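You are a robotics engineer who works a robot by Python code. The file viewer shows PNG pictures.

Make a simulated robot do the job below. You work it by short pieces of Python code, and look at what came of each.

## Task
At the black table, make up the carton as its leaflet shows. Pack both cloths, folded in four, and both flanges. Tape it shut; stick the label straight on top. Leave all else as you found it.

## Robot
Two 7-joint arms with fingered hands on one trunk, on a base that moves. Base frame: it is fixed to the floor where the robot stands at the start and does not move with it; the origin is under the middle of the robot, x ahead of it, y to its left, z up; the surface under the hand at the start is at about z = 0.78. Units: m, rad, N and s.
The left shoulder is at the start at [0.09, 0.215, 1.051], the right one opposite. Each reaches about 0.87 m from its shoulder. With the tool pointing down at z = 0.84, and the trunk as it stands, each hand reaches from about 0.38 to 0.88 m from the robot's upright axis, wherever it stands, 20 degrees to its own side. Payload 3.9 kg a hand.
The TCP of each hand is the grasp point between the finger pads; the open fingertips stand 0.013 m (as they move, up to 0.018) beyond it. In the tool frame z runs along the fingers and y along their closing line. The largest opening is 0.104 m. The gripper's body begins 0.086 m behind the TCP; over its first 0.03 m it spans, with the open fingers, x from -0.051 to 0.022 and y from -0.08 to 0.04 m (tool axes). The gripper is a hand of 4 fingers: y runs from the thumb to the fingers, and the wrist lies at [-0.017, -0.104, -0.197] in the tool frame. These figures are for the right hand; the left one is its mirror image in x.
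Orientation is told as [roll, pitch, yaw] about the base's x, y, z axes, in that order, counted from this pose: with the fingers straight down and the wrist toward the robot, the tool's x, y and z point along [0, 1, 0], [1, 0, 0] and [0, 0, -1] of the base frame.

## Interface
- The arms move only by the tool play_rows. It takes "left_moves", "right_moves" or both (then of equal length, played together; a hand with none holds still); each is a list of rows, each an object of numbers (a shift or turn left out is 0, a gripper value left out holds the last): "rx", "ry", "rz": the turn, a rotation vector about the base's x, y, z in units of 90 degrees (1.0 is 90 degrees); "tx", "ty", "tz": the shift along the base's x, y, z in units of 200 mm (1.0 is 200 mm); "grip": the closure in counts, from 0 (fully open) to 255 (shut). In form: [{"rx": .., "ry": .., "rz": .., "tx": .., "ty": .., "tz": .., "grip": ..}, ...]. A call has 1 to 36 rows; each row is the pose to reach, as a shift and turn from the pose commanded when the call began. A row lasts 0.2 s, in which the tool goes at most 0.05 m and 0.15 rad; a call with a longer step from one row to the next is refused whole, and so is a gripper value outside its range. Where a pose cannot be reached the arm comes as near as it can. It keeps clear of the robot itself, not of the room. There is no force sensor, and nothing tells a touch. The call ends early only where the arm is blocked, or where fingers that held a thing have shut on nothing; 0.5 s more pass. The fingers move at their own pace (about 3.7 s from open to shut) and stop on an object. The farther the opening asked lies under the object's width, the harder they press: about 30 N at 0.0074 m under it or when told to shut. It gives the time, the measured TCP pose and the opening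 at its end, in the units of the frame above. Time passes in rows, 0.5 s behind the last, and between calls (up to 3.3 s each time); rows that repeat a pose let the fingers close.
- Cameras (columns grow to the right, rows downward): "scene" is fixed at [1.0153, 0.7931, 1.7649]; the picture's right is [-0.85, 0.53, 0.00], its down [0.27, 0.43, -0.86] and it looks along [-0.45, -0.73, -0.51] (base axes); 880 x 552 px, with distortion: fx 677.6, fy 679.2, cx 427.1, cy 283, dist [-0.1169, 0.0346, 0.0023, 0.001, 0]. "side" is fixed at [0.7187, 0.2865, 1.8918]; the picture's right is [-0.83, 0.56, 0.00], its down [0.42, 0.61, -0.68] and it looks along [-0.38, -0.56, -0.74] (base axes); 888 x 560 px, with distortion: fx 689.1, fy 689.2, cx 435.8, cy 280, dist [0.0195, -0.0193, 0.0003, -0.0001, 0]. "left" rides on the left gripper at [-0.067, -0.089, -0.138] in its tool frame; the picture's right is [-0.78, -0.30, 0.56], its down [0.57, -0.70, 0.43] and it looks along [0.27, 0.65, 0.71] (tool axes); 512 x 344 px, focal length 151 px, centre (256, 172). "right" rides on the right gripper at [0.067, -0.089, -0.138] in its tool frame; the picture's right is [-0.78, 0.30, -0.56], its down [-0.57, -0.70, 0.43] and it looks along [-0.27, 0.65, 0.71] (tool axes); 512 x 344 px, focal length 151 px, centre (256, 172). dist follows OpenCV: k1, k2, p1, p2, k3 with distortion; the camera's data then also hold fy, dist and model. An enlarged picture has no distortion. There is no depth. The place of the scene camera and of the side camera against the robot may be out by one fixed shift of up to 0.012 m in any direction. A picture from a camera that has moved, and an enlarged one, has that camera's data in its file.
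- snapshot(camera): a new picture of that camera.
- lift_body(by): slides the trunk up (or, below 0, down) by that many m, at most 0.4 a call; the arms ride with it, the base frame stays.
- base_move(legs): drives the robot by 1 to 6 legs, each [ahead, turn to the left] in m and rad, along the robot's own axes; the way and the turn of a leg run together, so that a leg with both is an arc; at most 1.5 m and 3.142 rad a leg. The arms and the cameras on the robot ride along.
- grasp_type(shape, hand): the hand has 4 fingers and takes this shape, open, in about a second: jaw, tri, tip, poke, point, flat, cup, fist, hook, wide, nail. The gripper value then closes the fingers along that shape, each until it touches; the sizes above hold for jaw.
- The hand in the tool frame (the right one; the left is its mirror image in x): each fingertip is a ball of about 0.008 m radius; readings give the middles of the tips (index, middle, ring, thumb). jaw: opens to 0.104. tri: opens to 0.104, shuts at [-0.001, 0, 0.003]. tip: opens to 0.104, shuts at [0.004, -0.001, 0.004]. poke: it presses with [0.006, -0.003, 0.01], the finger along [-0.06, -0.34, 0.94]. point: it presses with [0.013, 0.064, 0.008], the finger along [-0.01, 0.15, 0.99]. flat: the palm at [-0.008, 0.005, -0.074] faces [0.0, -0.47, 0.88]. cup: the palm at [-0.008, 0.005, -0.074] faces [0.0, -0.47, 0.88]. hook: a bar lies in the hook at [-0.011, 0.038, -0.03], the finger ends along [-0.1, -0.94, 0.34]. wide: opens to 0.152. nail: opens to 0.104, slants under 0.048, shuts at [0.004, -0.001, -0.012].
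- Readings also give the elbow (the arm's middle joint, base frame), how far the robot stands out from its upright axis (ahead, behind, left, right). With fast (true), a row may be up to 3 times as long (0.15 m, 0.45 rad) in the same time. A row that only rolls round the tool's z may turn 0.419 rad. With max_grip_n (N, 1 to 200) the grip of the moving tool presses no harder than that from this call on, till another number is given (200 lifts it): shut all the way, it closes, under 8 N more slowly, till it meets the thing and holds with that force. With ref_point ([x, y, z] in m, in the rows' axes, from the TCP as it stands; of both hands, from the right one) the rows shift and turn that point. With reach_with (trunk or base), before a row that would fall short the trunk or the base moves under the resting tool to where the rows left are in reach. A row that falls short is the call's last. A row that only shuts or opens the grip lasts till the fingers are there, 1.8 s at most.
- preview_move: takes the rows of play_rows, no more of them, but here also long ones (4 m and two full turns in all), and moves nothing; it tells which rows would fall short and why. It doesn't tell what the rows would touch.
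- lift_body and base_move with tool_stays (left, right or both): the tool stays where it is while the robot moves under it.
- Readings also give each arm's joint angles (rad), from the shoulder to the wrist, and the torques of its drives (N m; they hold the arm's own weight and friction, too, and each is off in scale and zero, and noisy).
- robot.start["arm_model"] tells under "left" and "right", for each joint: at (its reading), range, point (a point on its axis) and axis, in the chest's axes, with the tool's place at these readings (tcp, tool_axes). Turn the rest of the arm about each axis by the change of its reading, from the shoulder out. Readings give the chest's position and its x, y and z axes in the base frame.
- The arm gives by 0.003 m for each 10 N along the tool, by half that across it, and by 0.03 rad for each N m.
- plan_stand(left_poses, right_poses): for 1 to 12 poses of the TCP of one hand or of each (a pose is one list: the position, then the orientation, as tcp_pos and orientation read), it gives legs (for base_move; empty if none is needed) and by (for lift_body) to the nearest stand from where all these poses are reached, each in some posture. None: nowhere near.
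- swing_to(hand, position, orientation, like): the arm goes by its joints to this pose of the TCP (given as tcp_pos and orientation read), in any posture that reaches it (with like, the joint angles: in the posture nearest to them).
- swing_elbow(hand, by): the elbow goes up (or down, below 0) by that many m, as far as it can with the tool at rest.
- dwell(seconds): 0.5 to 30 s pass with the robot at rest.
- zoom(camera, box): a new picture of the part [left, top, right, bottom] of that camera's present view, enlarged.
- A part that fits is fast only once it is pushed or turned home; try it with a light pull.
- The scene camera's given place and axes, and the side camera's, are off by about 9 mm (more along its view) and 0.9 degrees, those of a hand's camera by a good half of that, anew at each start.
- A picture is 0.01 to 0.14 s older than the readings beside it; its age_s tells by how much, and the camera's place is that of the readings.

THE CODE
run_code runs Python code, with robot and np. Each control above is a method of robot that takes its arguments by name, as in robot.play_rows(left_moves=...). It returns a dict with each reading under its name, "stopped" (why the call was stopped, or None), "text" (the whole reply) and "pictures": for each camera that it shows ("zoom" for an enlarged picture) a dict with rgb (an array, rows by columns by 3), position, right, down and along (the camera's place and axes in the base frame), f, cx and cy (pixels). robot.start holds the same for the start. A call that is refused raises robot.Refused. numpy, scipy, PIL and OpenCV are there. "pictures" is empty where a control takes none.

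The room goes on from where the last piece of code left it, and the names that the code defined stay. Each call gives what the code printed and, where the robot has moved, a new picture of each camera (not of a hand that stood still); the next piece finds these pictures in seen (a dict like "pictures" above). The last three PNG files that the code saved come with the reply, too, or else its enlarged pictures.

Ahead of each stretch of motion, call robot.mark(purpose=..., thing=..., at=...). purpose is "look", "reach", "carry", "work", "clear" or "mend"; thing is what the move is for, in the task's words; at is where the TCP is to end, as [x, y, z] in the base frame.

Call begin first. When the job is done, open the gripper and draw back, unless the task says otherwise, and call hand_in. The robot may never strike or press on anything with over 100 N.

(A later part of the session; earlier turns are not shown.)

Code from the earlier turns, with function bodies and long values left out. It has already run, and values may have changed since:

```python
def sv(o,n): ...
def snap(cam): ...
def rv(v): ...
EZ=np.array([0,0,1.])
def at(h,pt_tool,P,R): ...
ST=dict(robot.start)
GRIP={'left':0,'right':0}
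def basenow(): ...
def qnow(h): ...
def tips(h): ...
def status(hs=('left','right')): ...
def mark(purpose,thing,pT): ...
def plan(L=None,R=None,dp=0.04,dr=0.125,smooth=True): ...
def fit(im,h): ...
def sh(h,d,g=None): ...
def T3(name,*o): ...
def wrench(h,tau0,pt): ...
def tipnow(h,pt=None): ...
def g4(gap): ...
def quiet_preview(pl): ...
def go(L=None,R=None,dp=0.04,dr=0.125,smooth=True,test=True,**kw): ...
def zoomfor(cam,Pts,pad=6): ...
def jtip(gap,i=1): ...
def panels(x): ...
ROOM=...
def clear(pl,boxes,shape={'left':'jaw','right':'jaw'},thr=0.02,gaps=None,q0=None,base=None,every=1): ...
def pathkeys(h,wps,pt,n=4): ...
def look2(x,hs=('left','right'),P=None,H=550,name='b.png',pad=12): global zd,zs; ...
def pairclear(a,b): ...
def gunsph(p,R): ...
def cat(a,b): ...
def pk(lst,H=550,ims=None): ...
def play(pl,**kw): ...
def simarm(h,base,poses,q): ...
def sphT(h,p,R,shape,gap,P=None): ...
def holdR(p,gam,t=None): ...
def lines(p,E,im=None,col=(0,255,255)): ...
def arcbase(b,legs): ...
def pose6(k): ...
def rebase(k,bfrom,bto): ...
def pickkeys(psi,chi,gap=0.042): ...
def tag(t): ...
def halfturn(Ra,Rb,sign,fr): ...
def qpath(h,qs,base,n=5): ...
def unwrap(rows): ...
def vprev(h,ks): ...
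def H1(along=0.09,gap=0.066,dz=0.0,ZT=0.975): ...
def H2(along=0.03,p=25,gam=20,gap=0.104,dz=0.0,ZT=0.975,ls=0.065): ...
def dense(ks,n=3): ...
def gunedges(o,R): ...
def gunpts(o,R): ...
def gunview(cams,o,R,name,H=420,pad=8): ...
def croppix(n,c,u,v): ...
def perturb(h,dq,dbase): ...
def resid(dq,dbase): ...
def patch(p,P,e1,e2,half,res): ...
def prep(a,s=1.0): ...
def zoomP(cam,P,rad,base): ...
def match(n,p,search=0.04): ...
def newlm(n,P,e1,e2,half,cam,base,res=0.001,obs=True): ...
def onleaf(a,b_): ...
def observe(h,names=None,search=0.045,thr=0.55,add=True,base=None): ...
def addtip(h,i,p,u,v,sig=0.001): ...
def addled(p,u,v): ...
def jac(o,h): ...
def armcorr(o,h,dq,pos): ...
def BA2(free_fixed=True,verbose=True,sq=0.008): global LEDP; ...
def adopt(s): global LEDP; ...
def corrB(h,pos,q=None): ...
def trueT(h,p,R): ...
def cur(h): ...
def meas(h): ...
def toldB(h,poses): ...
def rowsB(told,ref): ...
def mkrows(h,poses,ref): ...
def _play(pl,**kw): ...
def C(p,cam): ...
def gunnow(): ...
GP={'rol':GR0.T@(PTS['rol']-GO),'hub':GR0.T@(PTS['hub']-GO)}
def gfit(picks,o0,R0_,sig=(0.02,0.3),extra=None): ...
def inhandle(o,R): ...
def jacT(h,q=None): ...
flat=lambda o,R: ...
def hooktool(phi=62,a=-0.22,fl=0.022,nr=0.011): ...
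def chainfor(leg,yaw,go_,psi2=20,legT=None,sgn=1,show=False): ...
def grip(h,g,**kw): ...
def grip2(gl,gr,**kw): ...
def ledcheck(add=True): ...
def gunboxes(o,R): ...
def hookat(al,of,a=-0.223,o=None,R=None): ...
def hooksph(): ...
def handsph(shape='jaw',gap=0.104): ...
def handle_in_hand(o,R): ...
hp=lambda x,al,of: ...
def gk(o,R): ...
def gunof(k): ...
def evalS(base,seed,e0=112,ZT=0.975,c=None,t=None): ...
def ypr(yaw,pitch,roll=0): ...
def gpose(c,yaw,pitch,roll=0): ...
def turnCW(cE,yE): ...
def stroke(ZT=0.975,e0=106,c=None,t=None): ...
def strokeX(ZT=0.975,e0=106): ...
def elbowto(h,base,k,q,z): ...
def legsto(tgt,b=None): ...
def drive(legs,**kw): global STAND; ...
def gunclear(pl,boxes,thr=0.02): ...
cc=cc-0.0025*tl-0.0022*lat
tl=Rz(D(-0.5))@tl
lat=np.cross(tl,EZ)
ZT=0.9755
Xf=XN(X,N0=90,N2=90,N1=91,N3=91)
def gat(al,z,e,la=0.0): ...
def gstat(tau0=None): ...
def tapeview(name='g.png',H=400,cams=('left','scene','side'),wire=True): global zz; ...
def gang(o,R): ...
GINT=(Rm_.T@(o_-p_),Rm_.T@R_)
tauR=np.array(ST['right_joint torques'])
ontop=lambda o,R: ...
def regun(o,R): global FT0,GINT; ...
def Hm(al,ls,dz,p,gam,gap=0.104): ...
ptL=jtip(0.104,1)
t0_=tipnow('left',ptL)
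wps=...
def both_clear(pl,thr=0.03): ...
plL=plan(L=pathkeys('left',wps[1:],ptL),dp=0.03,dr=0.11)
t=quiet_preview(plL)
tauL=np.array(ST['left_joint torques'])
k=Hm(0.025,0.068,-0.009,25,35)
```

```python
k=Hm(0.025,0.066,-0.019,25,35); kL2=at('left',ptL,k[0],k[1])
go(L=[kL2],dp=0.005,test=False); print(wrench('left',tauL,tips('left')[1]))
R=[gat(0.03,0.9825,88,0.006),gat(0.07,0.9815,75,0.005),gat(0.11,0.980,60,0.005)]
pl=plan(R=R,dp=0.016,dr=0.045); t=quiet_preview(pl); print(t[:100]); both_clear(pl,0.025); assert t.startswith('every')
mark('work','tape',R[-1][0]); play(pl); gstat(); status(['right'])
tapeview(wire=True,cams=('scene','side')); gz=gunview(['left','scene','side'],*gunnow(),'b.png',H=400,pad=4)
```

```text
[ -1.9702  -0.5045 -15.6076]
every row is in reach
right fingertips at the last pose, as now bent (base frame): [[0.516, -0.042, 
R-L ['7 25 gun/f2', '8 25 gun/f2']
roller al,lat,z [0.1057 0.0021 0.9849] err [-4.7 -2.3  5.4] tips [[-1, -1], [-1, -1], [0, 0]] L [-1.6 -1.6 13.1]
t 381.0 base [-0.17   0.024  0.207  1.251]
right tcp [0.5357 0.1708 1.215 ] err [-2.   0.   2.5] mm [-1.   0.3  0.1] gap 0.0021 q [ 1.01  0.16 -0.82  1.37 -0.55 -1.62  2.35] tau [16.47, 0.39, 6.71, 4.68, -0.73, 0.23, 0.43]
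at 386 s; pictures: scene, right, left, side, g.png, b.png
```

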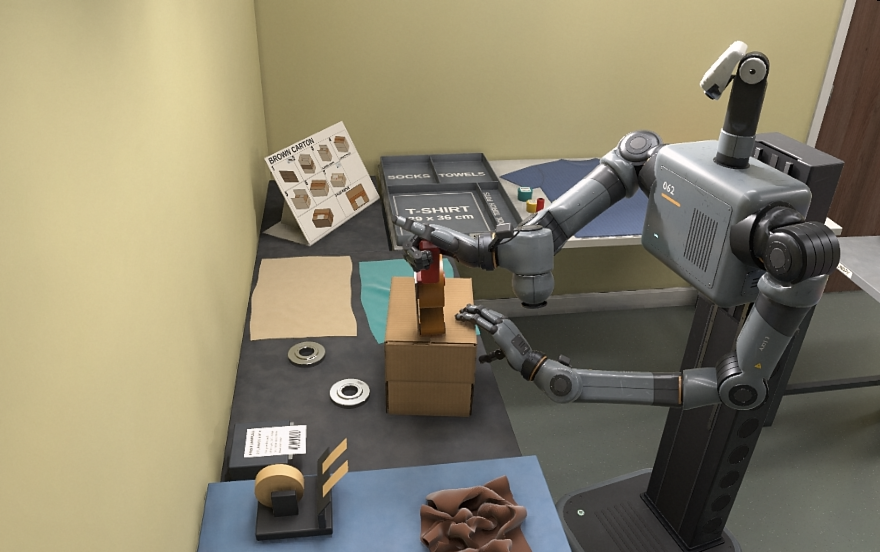

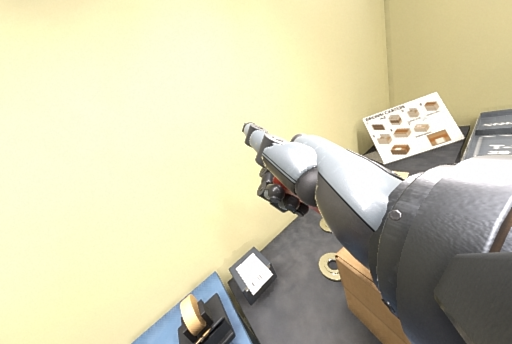

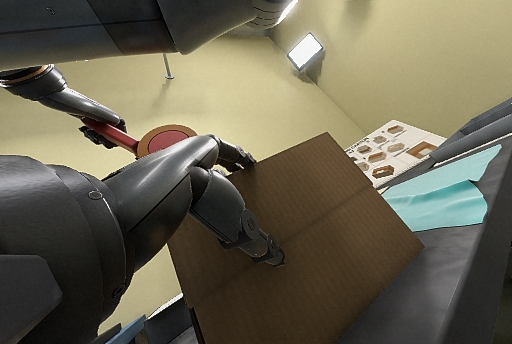

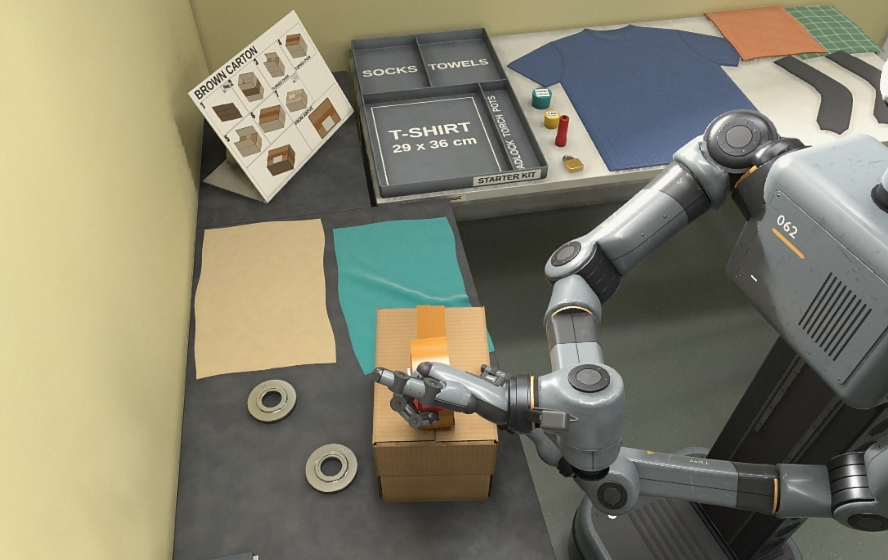

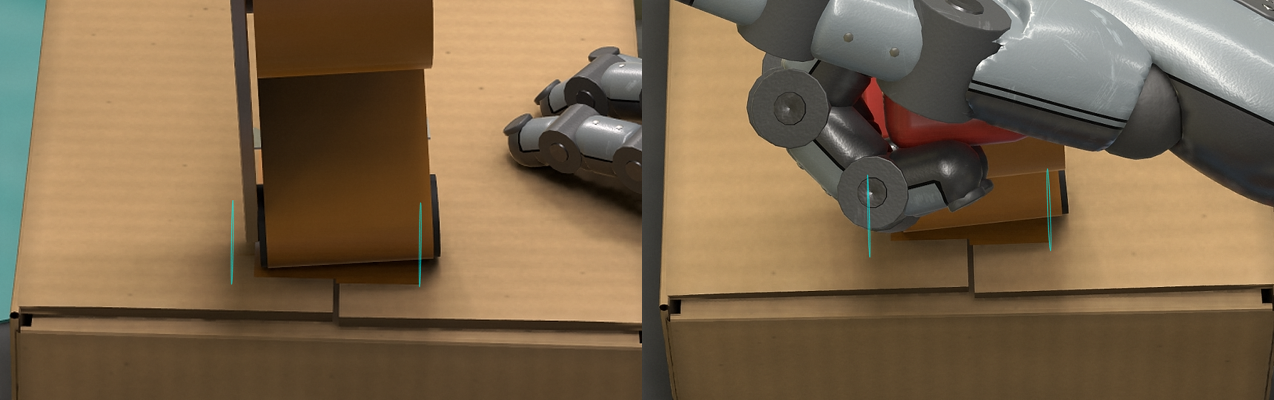

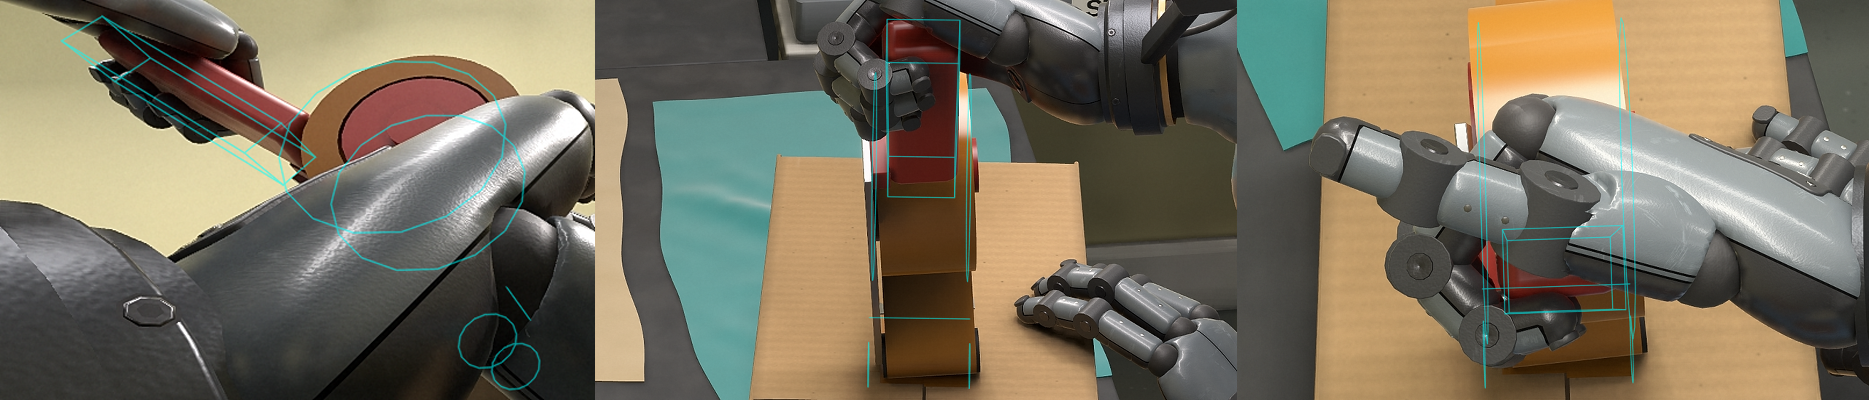

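```python
pkB=pk([(436,215,'rol'),(262,226,'rolF'),(1064,192,'rol')],H=400,ims=zz)+pk([(921,183,(-0.167,0.017,0)),(868,178,'pL')],H=400,ims=(gz['left'],gz['scene'],gz['side']))
tail0=gunnow()[0]+gunnow()[1]@np.array([-0.28,0.026,0])
o_,R_=gfit(pkB,*gunnow(),sig=(0.02,0.2),extra=lambda o,R:np.r_[(o[2]-0.9875)/0.001,(o+R@[-0.28,0.026,0]-tail0)/0.002]); gang(o_,R_); gang(*gunnow()); handle_in_hand(o_,R_)
regun(o_,R_); gang(*gunof(cur('right')))
R=[gat(0.118,0.982,52,0.003),gat(0.134,0.980,45,0.003),gat(0.142,0.972,41,0.003),gat(0.140,0.963,40,0.003)]
t=vprev('right',R+[gat(0.132,0.925,38,0.003),gat(0.132,0.925,65,0.003)]); print(t[:150]); assert t.startswith('every')
go(R=R,dp=0.008,dr=0.04); gstat(); status(['right']); tapeview(wire=True,cams=('scene','side'),H=500)
```

```text
res [-0.1  2.6  0.3 -0.  -0.4 -1.5  1.1  0.5 -0.7  0.3]
roller [ 0.1022 -0.0016  0.9889] elev 58.3 twist -1.0 tilt 1.7
roller [0.1057 0.0021 0.9849] elev 58.8 twist -0.2 tilt 0.2
  a -0.17 x -0.108 along 0.019 off 0.015
  a -0.20 x -0.079 along 0.014 off 0.014
  a -0.23 x -0.049 along 0.008 off 0.013
  a -0.26 x -0.020 along 0.003 off 0.012
  a -0.29 x 0.010 along -0.002 off 0.011
  g3 in (along,off) [-0.87 -0.47]
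  tips [[0.007, -0.007, 0.028], [-0.011, -0.005, 0.028], [-0.03, 0.004, 0.03], [0.052, 0.052, 0.01]]
roller [0.1068 0.0006 0.9834] elev 59.4 twist -1.0 tilt 1.6
every row is in reach
roller al,lat,z [ 0.1313 -0.0009  0.9779] err [-8.5 -3.4 15.6] tips [[-1, 1], [0, 0], [0, 0]] L [-1.7 -1.5 13. ]
t 392.3 base [-0.17   0.024  0.207  1.251]
right tcp [0.549  0.2709 1.1341] err [-2.3  0.2  3.8] mm [-2.9  0.8 -0. ] gap 0.0021 q [ 1.32 -0.1  -1.24  0.67 -0.25 -1.53  2.44] tau [15.07, 1.28, 5.8, 2.14, 0.28, 0.06, 1.54]
at 394 s; pictures: scene, right, side, g.png
```

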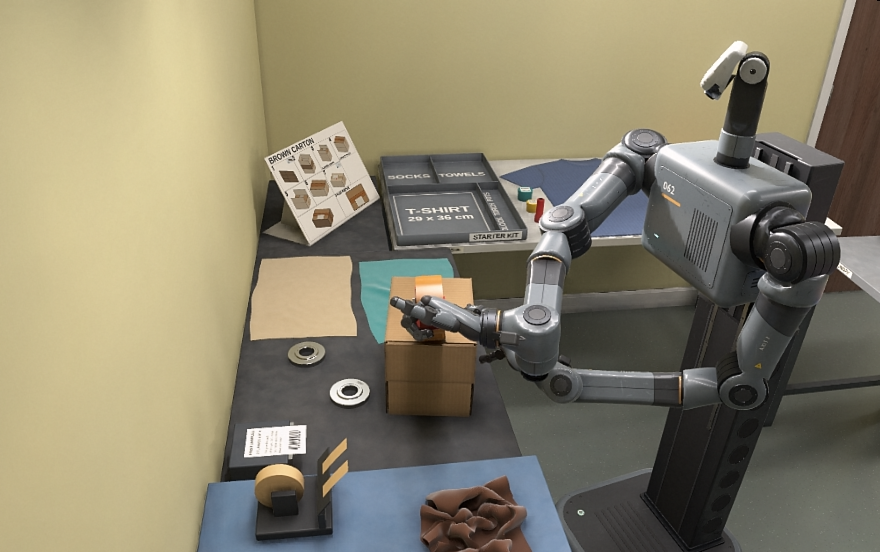

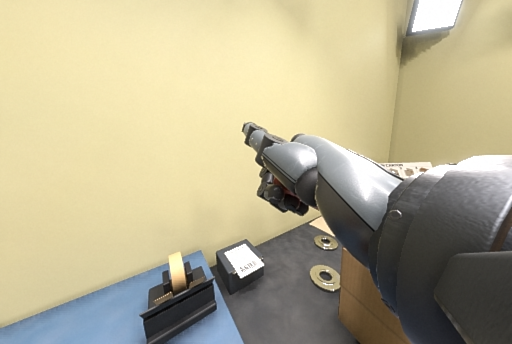

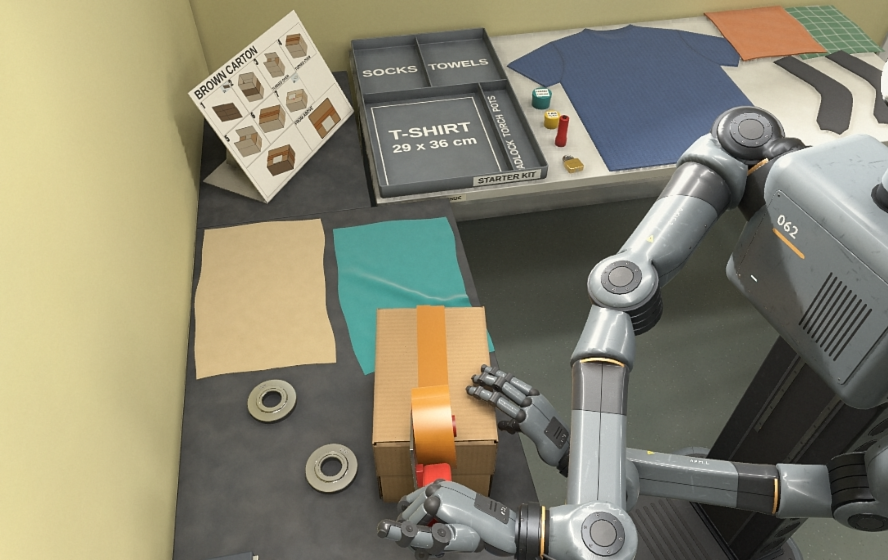

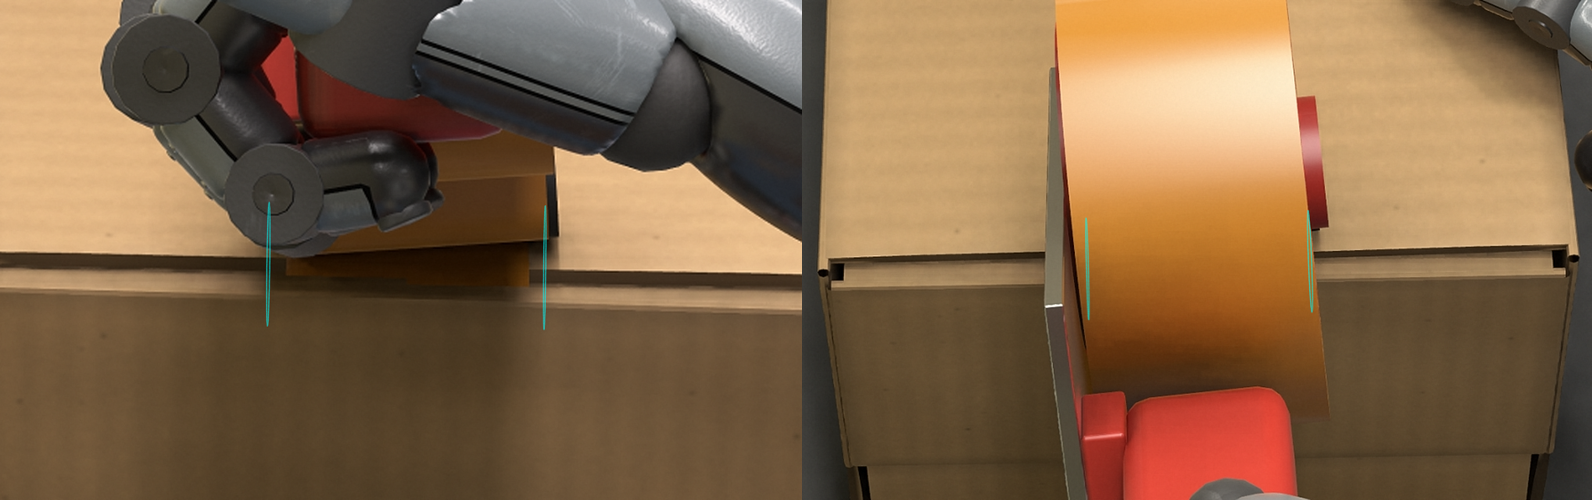

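```python
go(R=[gat(0.141,0.972,40,0.004),gat(0.145,0.974,40,0.004),gat(0.146,0.970,40,0.004)],dp=0.004,test=False); gstat(); status(['right']); tapeview(wire=True,cams=('scene','side'),H=500)
```

```text
roller al,lat,z [0.1425 0.0006 0.9797] err [-3.2 -3.1 10.2] tips [[-1, 1], [0, 0], [0, 0]] L [-1.9 -1.2 13.1]
t 397.9 base [-0.17   0.024  0.207  1.251]
right tcp [0.5517 0.2782 1.1409] err [-1.8  2.1  3.3] mm [-1.6  0.8  0.1] gap 0.0018 q [ 1.42 -0.08 -1.4   0.67 -0.04 -1.54  2.51] tau [16.23, 3.38, 5.58, -0.08, 0.11, -0.39, 0.88]
at 400 s; pictures: scene, right, side, g.png
```

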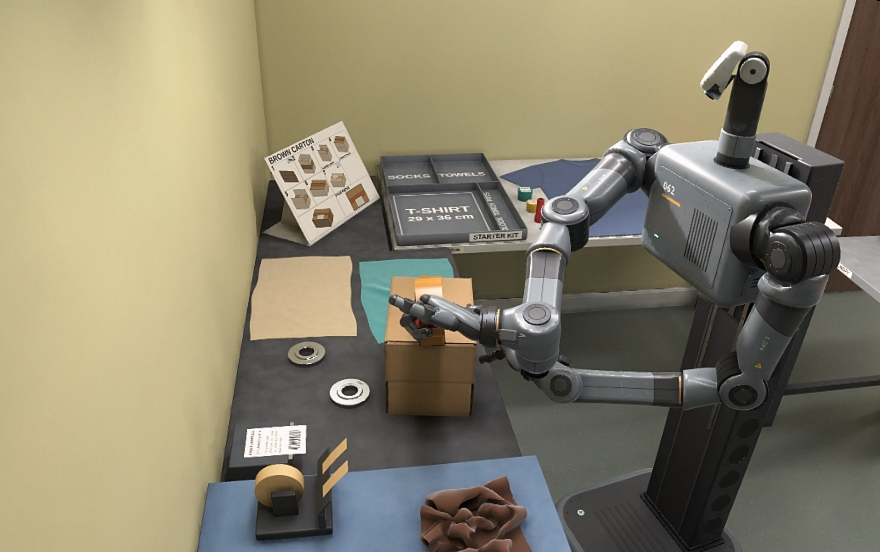

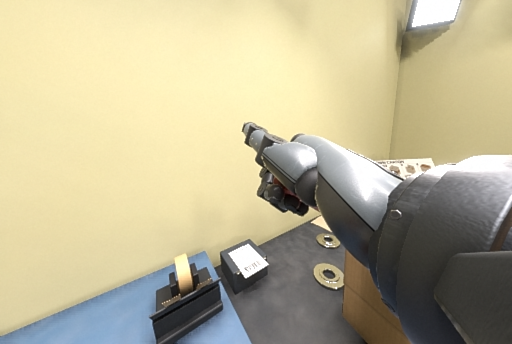

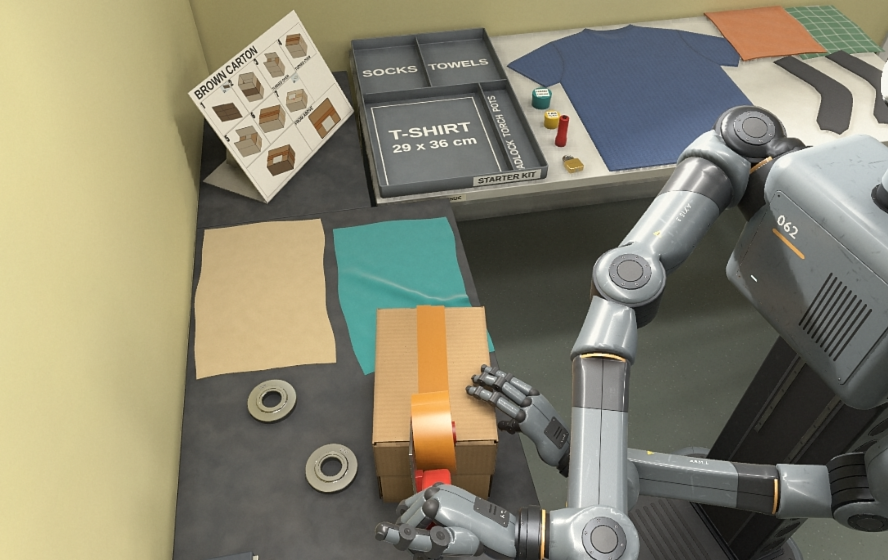

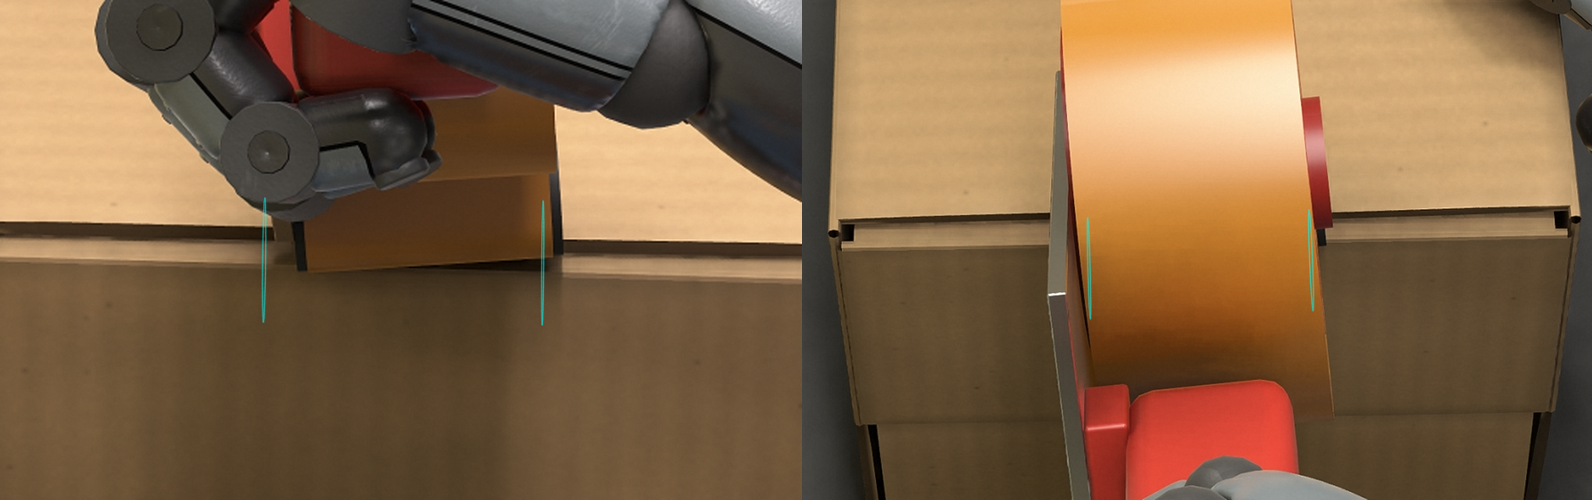

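```python
def gunshift(d2):
    """turn the gun in the hand so that the roller goes d2 along g2"""
    o,R=gunnow(); c=o+R@[-0.26,0.026,0]; Rr=rv(R[:,2]*d2/0.26); regun(c+Rr@(o-c),Rr@R)
gunshift(0.0107); gang(*gunof(cur('right')))
go(R=[gat(0.145,0.973,39,0.005),gat(0.145,0.965,39,0.005),gat(0.139,0.958,39,0.005)],dp=0.004,test=False); gstat(); status(['right']); tapeview(wire=True,cams=('scene','side'),H=500)
```

```text
roller [0.1382 0.0037 0.9772] elev 37.5 twist -0.0 tilt 0.1
roller al,lat,z [0.1392 0.0051 0.957 ] err [ 0.9  0.4 -0.4] tips [[1, -1], [-1, -2], [-4, -2]] L [-0.8 -1.6 13. ]
t 403.8 base [-0.169  0.024  0.207  1.251]
right tcp [0.5539 0.2723 1.1239] err [-0.2 -0.   1. ] mm [ 0.3 -0.3 -0. ] gap 0.001 q [ 1.48 -0.03 -1.63  0.74  0.18 -1.55  2.69] tau [21.27, 4.1, 6.08, -1.92, -1.79, -0.6, -0.55]
at 406 s; pictures: scene, right, side, g.png
```

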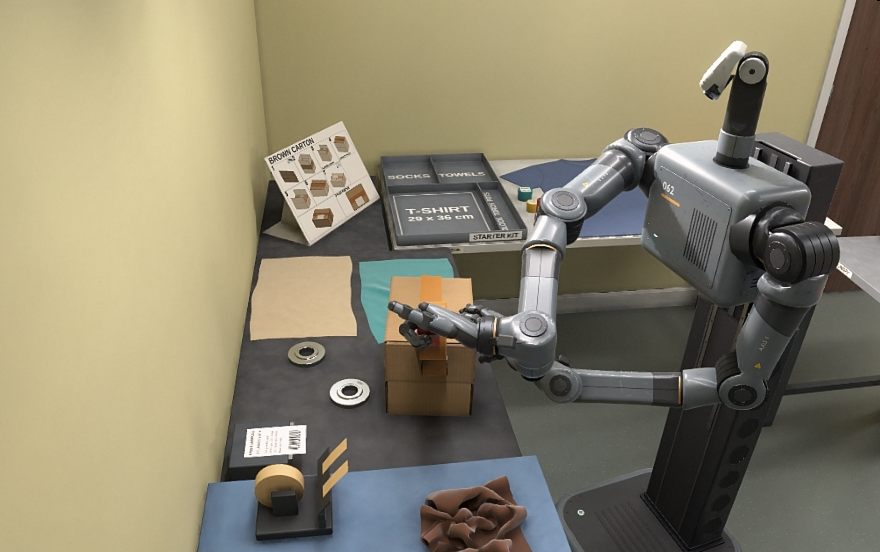

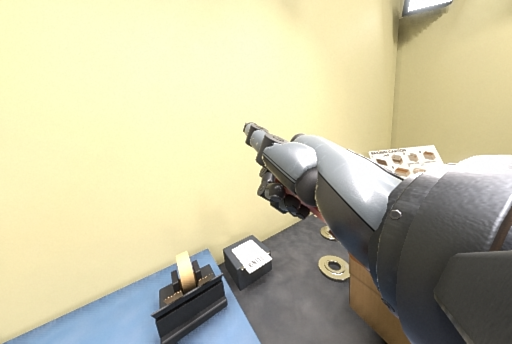

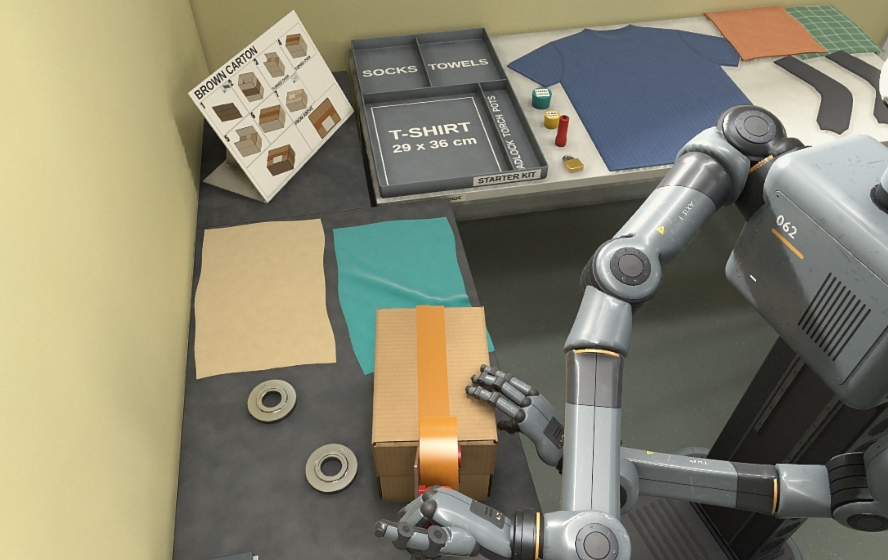

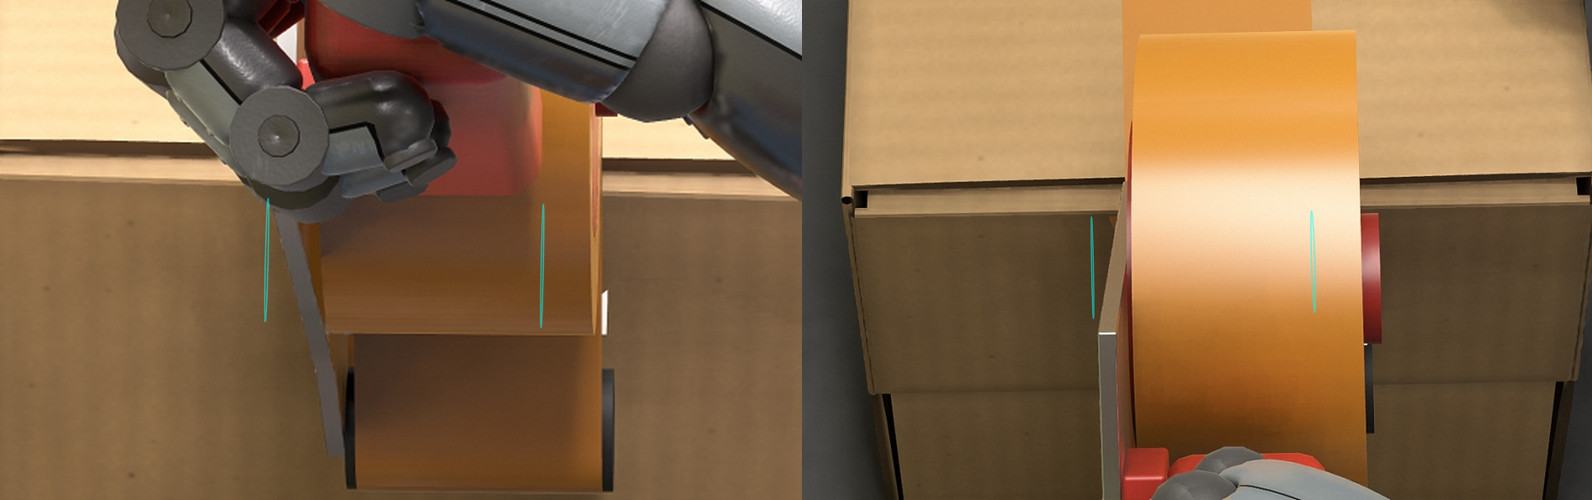

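```python
import time, inspect
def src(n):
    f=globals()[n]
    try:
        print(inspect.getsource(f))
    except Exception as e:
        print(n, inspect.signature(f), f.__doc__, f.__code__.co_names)
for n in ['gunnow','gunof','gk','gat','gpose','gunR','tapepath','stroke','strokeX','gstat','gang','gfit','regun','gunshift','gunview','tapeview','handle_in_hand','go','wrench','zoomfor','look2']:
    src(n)
print(GP)
print(GINT)
status()
```

```text
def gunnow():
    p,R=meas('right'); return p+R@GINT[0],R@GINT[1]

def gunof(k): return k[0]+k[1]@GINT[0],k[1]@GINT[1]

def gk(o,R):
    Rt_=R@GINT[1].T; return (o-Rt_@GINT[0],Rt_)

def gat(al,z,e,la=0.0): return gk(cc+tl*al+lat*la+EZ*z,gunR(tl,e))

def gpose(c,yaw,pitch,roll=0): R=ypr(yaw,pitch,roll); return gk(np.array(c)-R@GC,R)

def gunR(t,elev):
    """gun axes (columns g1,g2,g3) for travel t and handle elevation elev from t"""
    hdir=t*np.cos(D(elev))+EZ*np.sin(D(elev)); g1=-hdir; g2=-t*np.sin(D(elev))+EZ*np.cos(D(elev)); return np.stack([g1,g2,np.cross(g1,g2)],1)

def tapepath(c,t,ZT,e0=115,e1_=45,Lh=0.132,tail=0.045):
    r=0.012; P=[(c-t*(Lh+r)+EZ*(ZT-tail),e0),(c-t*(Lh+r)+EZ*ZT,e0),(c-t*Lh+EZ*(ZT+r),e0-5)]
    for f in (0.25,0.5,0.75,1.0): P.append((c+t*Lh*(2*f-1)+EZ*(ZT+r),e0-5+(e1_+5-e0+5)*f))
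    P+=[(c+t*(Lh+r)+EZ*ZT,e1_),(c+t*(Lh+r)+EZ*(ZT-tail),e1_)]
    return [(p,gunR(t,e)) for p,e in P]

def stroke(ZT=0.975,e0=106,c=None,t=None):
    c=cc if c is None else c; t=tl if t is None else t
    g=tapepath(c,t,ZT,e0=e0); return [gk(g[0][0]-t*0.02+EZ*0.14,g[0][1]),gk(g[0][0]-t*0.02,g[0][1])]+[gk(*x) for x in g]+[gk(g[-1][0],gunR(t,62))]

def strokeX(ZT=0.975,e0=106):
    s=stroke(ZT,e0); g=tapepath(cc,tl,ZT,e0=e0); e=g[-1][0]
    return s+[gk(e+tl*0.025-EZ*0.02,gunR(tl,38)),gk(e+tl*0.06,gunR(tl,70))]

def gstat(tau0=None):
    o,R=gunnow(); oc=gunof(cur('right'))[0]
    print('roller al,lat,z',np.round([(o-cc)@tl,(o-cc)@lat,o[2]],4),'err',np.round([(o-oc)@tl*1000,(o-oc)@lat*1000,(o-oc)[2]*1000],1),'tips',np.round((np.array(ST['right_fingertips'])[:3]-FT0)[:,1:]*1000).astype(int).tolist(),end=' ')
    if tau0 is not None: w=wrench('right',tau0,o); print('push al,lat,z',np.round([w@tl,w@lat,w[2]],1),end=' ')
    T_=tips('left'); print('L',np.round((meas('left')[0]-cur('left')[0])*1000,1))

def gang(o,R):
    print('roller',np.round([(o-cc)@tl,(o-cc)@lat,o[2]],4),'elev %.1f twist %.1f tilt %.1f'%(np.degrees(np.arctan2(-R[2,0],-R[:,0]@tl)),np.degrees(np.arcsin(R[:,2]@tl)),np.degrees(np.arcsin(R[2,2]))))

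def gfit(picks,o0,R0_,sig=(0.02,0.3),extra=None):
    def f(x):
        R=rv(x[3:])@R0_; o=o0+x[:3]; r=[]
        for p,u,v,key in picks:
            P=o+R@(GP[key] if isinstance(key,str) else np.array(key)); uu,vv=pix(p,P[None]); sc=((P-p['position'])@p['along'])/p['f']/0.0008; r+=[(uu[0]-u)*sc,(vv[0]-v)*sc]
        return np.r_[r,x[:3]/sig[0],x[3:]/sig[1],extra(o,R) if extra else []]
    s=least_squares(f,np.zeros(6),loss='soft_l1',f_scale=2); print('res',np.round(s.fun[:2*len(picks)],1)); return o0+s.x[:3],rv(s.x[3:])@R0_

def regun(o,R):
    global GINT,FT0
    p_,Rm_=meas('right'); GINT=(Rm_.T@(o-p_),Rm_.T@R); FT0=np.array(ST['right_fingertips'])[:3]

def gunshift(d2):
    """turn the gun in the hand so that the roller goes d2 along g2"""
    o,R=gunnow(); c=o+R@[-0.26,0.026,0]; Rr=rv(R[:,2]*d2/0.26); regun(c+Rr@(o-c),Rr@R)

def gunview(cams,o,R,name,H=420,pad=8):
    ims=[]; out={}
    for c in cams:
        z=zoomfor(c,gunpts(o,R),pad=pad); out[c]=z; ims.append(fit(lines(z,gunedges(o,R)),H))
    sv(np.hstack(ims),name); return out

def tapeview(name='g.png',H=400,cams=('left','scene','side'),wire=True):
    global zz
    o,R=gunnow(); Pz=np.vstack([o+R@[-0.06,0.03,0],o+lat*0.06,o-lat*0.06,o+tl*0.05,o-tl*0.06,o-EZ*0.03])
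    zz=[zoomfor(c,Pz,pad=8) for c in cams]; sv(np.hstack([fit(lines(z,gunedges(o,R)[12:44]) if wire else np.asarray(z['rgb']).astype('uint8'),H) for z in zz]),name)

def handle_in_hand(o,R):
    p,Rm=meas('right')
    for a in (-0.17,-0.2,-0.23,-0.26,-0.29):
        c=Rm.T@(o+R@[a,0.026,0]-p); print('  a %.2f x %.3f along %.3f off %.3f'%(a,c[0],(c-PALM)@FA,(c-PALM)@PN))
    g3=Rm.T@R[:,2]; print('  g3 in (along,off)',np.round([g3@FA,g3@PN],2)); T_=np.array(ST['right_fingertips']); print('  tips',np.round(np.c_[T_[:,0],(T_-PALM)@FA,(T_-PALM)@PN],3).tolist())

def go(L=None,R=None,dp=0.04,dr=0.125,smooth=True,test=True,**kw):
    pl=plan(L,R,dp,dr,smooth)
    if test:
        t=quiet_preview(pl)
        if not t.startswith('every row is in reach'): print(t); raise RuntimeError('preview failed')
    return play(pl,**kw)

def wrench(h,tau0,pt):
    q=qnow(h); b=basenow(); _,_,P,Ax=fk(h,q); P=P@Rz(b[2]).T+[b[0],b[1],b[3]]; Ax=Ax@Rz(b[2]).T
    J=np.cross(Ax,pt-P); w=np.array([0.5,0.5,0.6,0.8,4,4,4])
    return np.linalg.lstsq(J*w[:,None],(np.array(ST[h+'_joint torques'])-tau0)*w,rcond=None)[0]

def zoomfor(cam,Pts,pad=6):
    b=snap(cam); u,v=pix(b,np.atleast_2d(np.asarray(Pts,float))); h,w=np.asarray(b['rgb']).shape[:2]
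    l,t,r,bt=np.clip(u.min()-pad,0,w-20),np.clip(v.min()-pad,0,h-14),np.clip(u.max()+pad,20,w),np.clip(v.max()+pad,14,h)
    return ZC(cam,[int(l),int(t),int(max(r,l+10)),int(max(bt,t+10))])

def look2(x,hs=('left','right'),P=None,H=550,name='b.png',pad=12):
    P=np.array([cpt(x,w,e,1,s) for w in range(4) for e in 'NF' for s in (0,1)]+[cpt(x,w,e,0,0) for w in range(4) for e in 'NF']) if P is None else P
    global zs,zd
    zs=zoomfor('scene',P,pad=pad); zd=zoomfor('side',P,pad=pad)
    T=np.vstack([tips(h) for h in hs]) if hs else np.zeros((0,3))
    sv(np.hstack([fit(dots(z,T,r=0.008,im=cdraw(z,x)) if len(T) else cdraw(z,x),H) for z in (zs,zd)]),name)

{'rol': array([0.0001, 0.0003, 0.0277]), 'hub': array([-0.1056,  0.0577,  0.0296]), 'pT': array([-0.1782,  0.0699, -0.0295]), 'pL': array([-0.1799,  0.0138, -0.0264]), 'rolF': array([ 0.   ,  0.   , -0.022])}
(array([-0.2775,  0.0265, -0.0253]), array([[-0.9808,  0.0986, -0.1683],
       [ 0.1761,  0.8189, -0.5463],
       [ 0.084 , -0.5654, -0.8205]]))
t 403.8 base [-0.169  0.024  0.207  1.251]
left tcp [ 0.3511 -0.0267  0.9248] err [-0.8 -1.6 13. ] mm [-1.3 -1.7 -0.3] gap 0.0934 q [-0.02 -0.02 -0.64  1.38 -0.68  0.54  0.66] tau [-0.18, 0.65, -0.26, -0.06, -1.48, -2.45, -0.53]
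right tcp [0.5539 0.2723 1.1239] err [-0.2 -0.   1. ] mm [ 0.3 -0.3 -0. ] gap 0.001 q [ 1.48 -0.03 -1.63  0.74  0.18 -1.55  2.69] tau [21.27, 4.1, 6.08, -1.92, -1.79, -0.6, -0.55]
at 406 s; pictures: none, as the robot has not moved
```

```python
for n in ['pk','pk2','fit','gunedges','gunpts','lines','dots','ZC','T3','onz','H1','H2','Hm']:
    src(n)
gstat(); gang(*gunnow())
o,R=gunnow()
gv=gunview(['scene','side'],o,R,'a.png',H=700,pad=25)
tapeview('g.png',H=500,cams=('scene','side'),wire=False)
```

```text
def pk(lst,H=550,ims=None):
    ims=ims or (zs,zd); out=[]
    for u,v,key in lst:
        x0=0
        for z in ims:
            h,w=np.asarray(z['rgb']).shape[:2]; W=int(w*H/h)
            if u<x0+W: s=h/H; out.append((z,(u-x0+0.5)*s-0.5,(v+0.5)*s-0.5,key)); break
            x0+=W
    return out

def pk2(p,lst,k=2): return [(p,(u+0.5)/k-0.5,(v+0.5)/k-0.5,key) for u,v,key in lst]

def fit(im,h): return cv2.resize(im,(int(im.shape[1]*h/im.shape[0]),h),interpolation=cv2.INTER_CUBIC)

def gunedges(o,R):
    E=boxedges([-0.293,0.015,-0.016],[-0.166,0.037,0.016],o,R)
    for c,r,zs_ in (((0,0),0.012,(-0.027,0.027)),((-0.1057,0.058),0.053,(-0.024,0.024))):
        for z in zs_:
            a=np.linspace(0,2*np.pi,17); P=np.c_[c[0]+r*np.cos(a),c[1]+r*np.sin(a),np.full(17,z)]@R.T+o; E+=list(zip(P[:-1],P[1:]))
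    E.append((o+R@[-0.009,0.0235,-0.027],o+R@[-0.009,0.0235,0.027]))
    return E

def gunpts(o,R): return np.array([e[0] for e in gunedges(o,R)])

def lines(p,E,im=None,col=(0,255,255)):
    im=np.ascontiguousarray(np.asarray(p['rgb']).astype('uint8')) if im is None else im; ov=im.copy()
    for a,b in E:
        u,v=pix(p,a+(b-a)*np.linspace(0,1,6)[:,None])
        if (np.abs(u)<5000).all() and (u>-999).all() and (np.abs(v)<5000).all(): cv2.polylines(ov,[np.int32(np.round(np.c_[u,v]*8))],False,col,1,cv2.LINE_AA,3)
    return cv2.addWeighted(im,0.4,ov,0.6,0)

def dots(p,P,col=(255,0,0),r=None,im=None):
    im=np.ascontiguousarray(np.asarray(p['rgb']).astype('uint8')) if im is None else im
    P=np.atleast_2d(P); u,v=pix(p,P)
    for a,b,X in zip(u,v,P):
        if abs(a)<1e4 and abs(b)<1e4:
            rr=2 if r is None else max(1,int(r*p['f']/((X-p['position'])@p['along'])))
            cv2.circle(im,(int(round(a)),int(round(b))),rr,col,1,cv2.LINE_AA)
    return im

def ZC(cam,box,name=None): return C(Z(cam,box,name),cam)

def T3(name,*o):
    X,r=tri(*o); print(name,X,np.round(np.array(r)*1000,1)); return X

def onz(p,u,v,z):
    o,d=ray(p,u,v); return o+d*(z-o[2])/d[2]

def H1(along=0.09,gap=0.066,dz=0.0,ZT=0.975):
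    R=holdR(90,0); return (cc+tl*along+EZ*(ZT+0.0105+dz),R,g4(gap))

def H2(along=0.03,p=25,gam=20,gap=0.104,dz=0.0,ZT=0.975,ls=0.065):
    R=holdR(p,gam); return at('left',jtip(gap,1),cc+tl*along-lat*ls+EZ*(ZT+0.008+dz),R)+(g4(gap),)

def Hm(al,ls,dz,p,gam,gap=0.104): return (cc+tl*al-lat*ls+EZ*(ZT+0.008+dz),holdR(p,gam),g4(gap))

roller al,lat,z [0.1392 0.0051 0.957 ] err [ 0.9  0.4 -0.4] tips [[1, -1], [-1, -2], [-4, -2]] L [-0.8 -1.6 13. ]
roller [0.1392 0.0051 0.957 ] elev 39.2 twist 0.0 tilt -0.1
at 412 s; pictures: g.png
```

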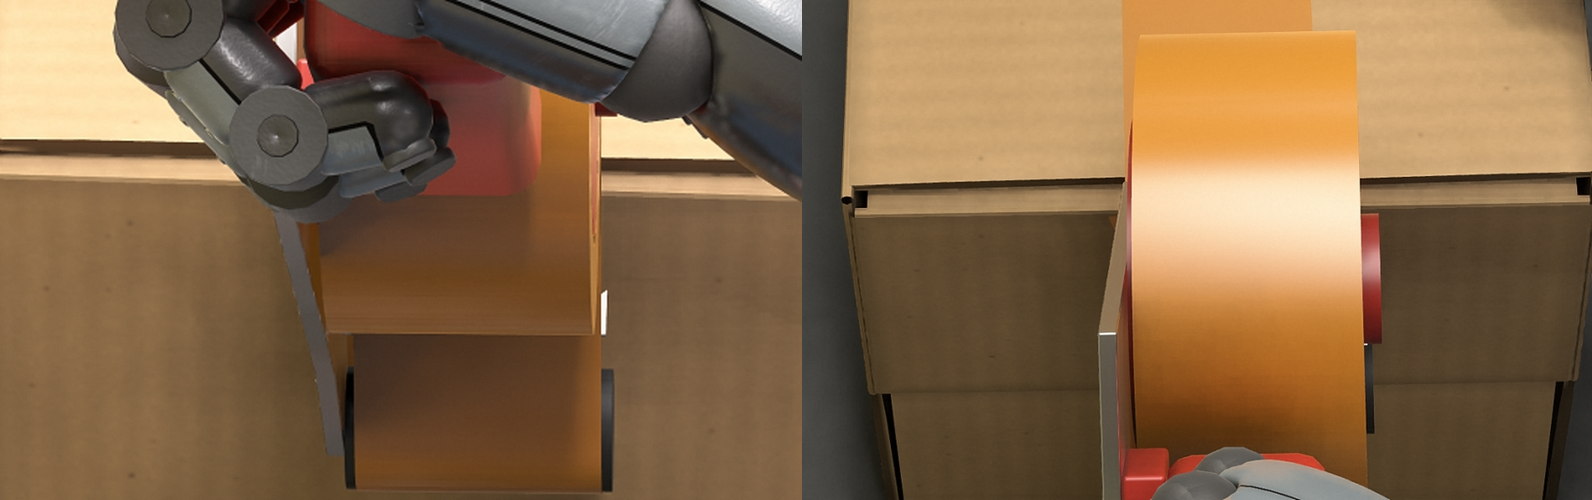

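```python
o,R=gunnow()
gv={c:zoomfor(c,gunpts(o,R),pad=25) for c in ('scene','side')}
for c in gv: print(np.asarray(gv[c]['rgb']).shape)
sv(fit(lines(gv['scene'],gunedges(o,R)),900),'a.png')
sv(fit(lines(gv['side'],gunedges(o,R)),900),'b.png')
pr=snap('right'); sv(fit(lines(pr,gunedges(o,R)),688),'c.png')
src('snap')
```

```text
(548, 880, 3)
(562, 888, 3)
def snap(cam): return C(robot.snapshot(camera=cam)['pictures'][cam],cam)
at 416 s; pictures: a.png, b.png, c.png
```

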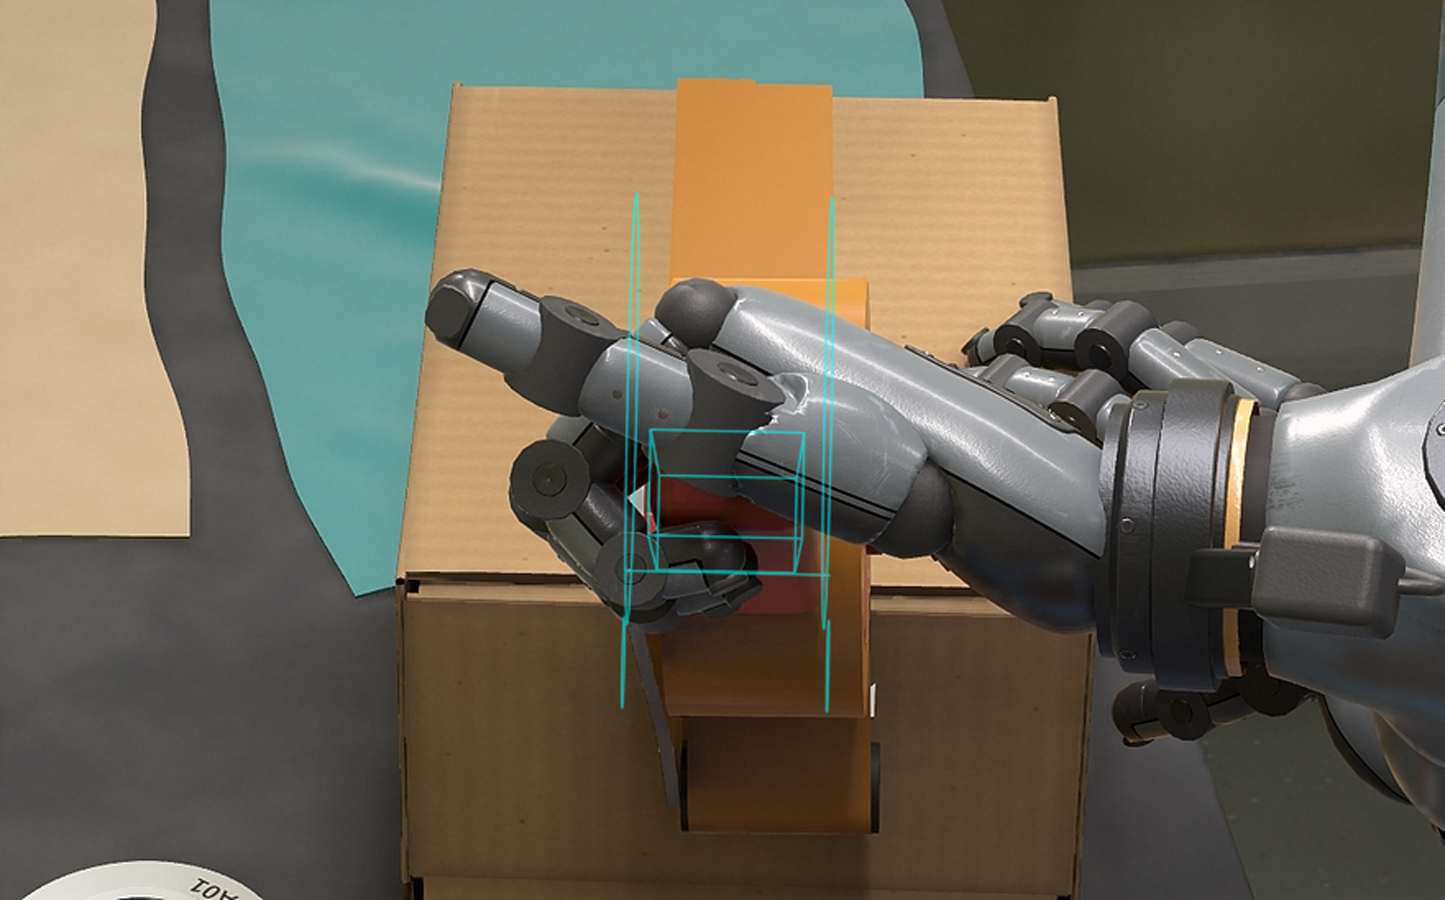

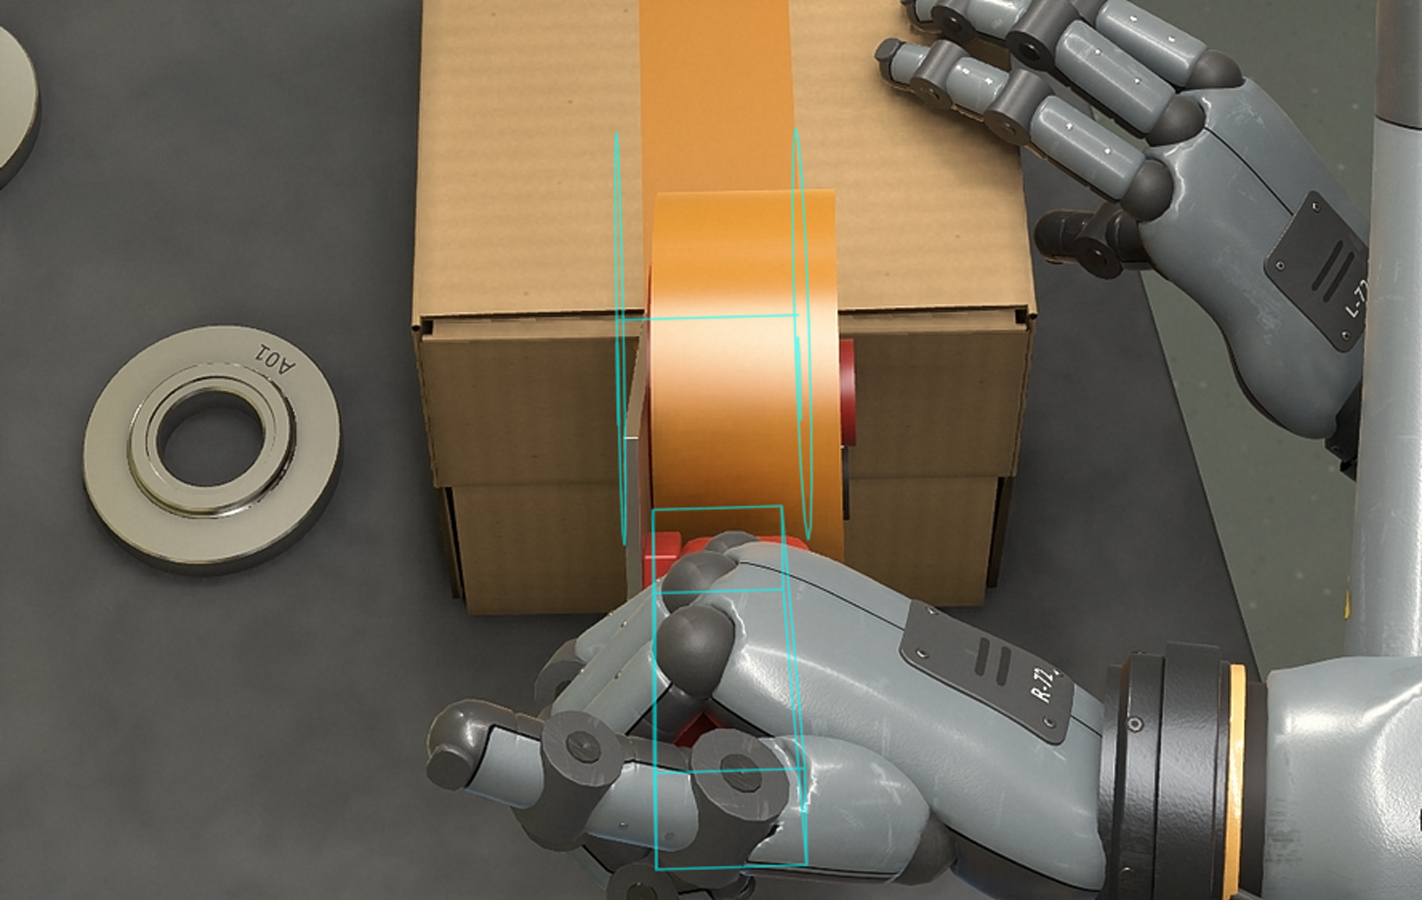

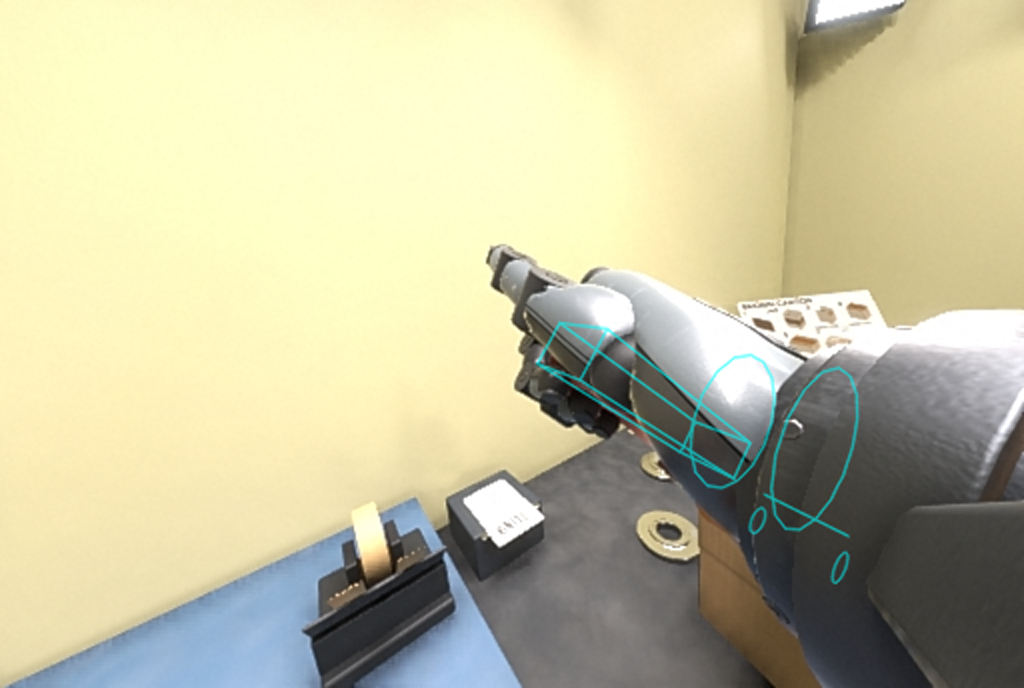

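```python
pl_=snap('left'); sv(fit(lines(pl_,gunedges(o,R)),688),'c.png')
pk_=pk([(608,430,'rol'),(350,428,'rolF'),(1370,390,'rol')],H=500,ims=zz)
P=T3('rol',(pk_[0][0],pk_[0][1],pk_[0][2]),(pk_[2][0],pk_[2][1],pk_[2][2]))
print((P-cc)@tl,(P-cc)@lat,P[2])
```

```text
rol [0.4321 0.0942 0.9352] [0. 0.]
0.16280731441395832 -0.03514668302735637 0.935175620405987
at 418 s; pictures: c.png
```

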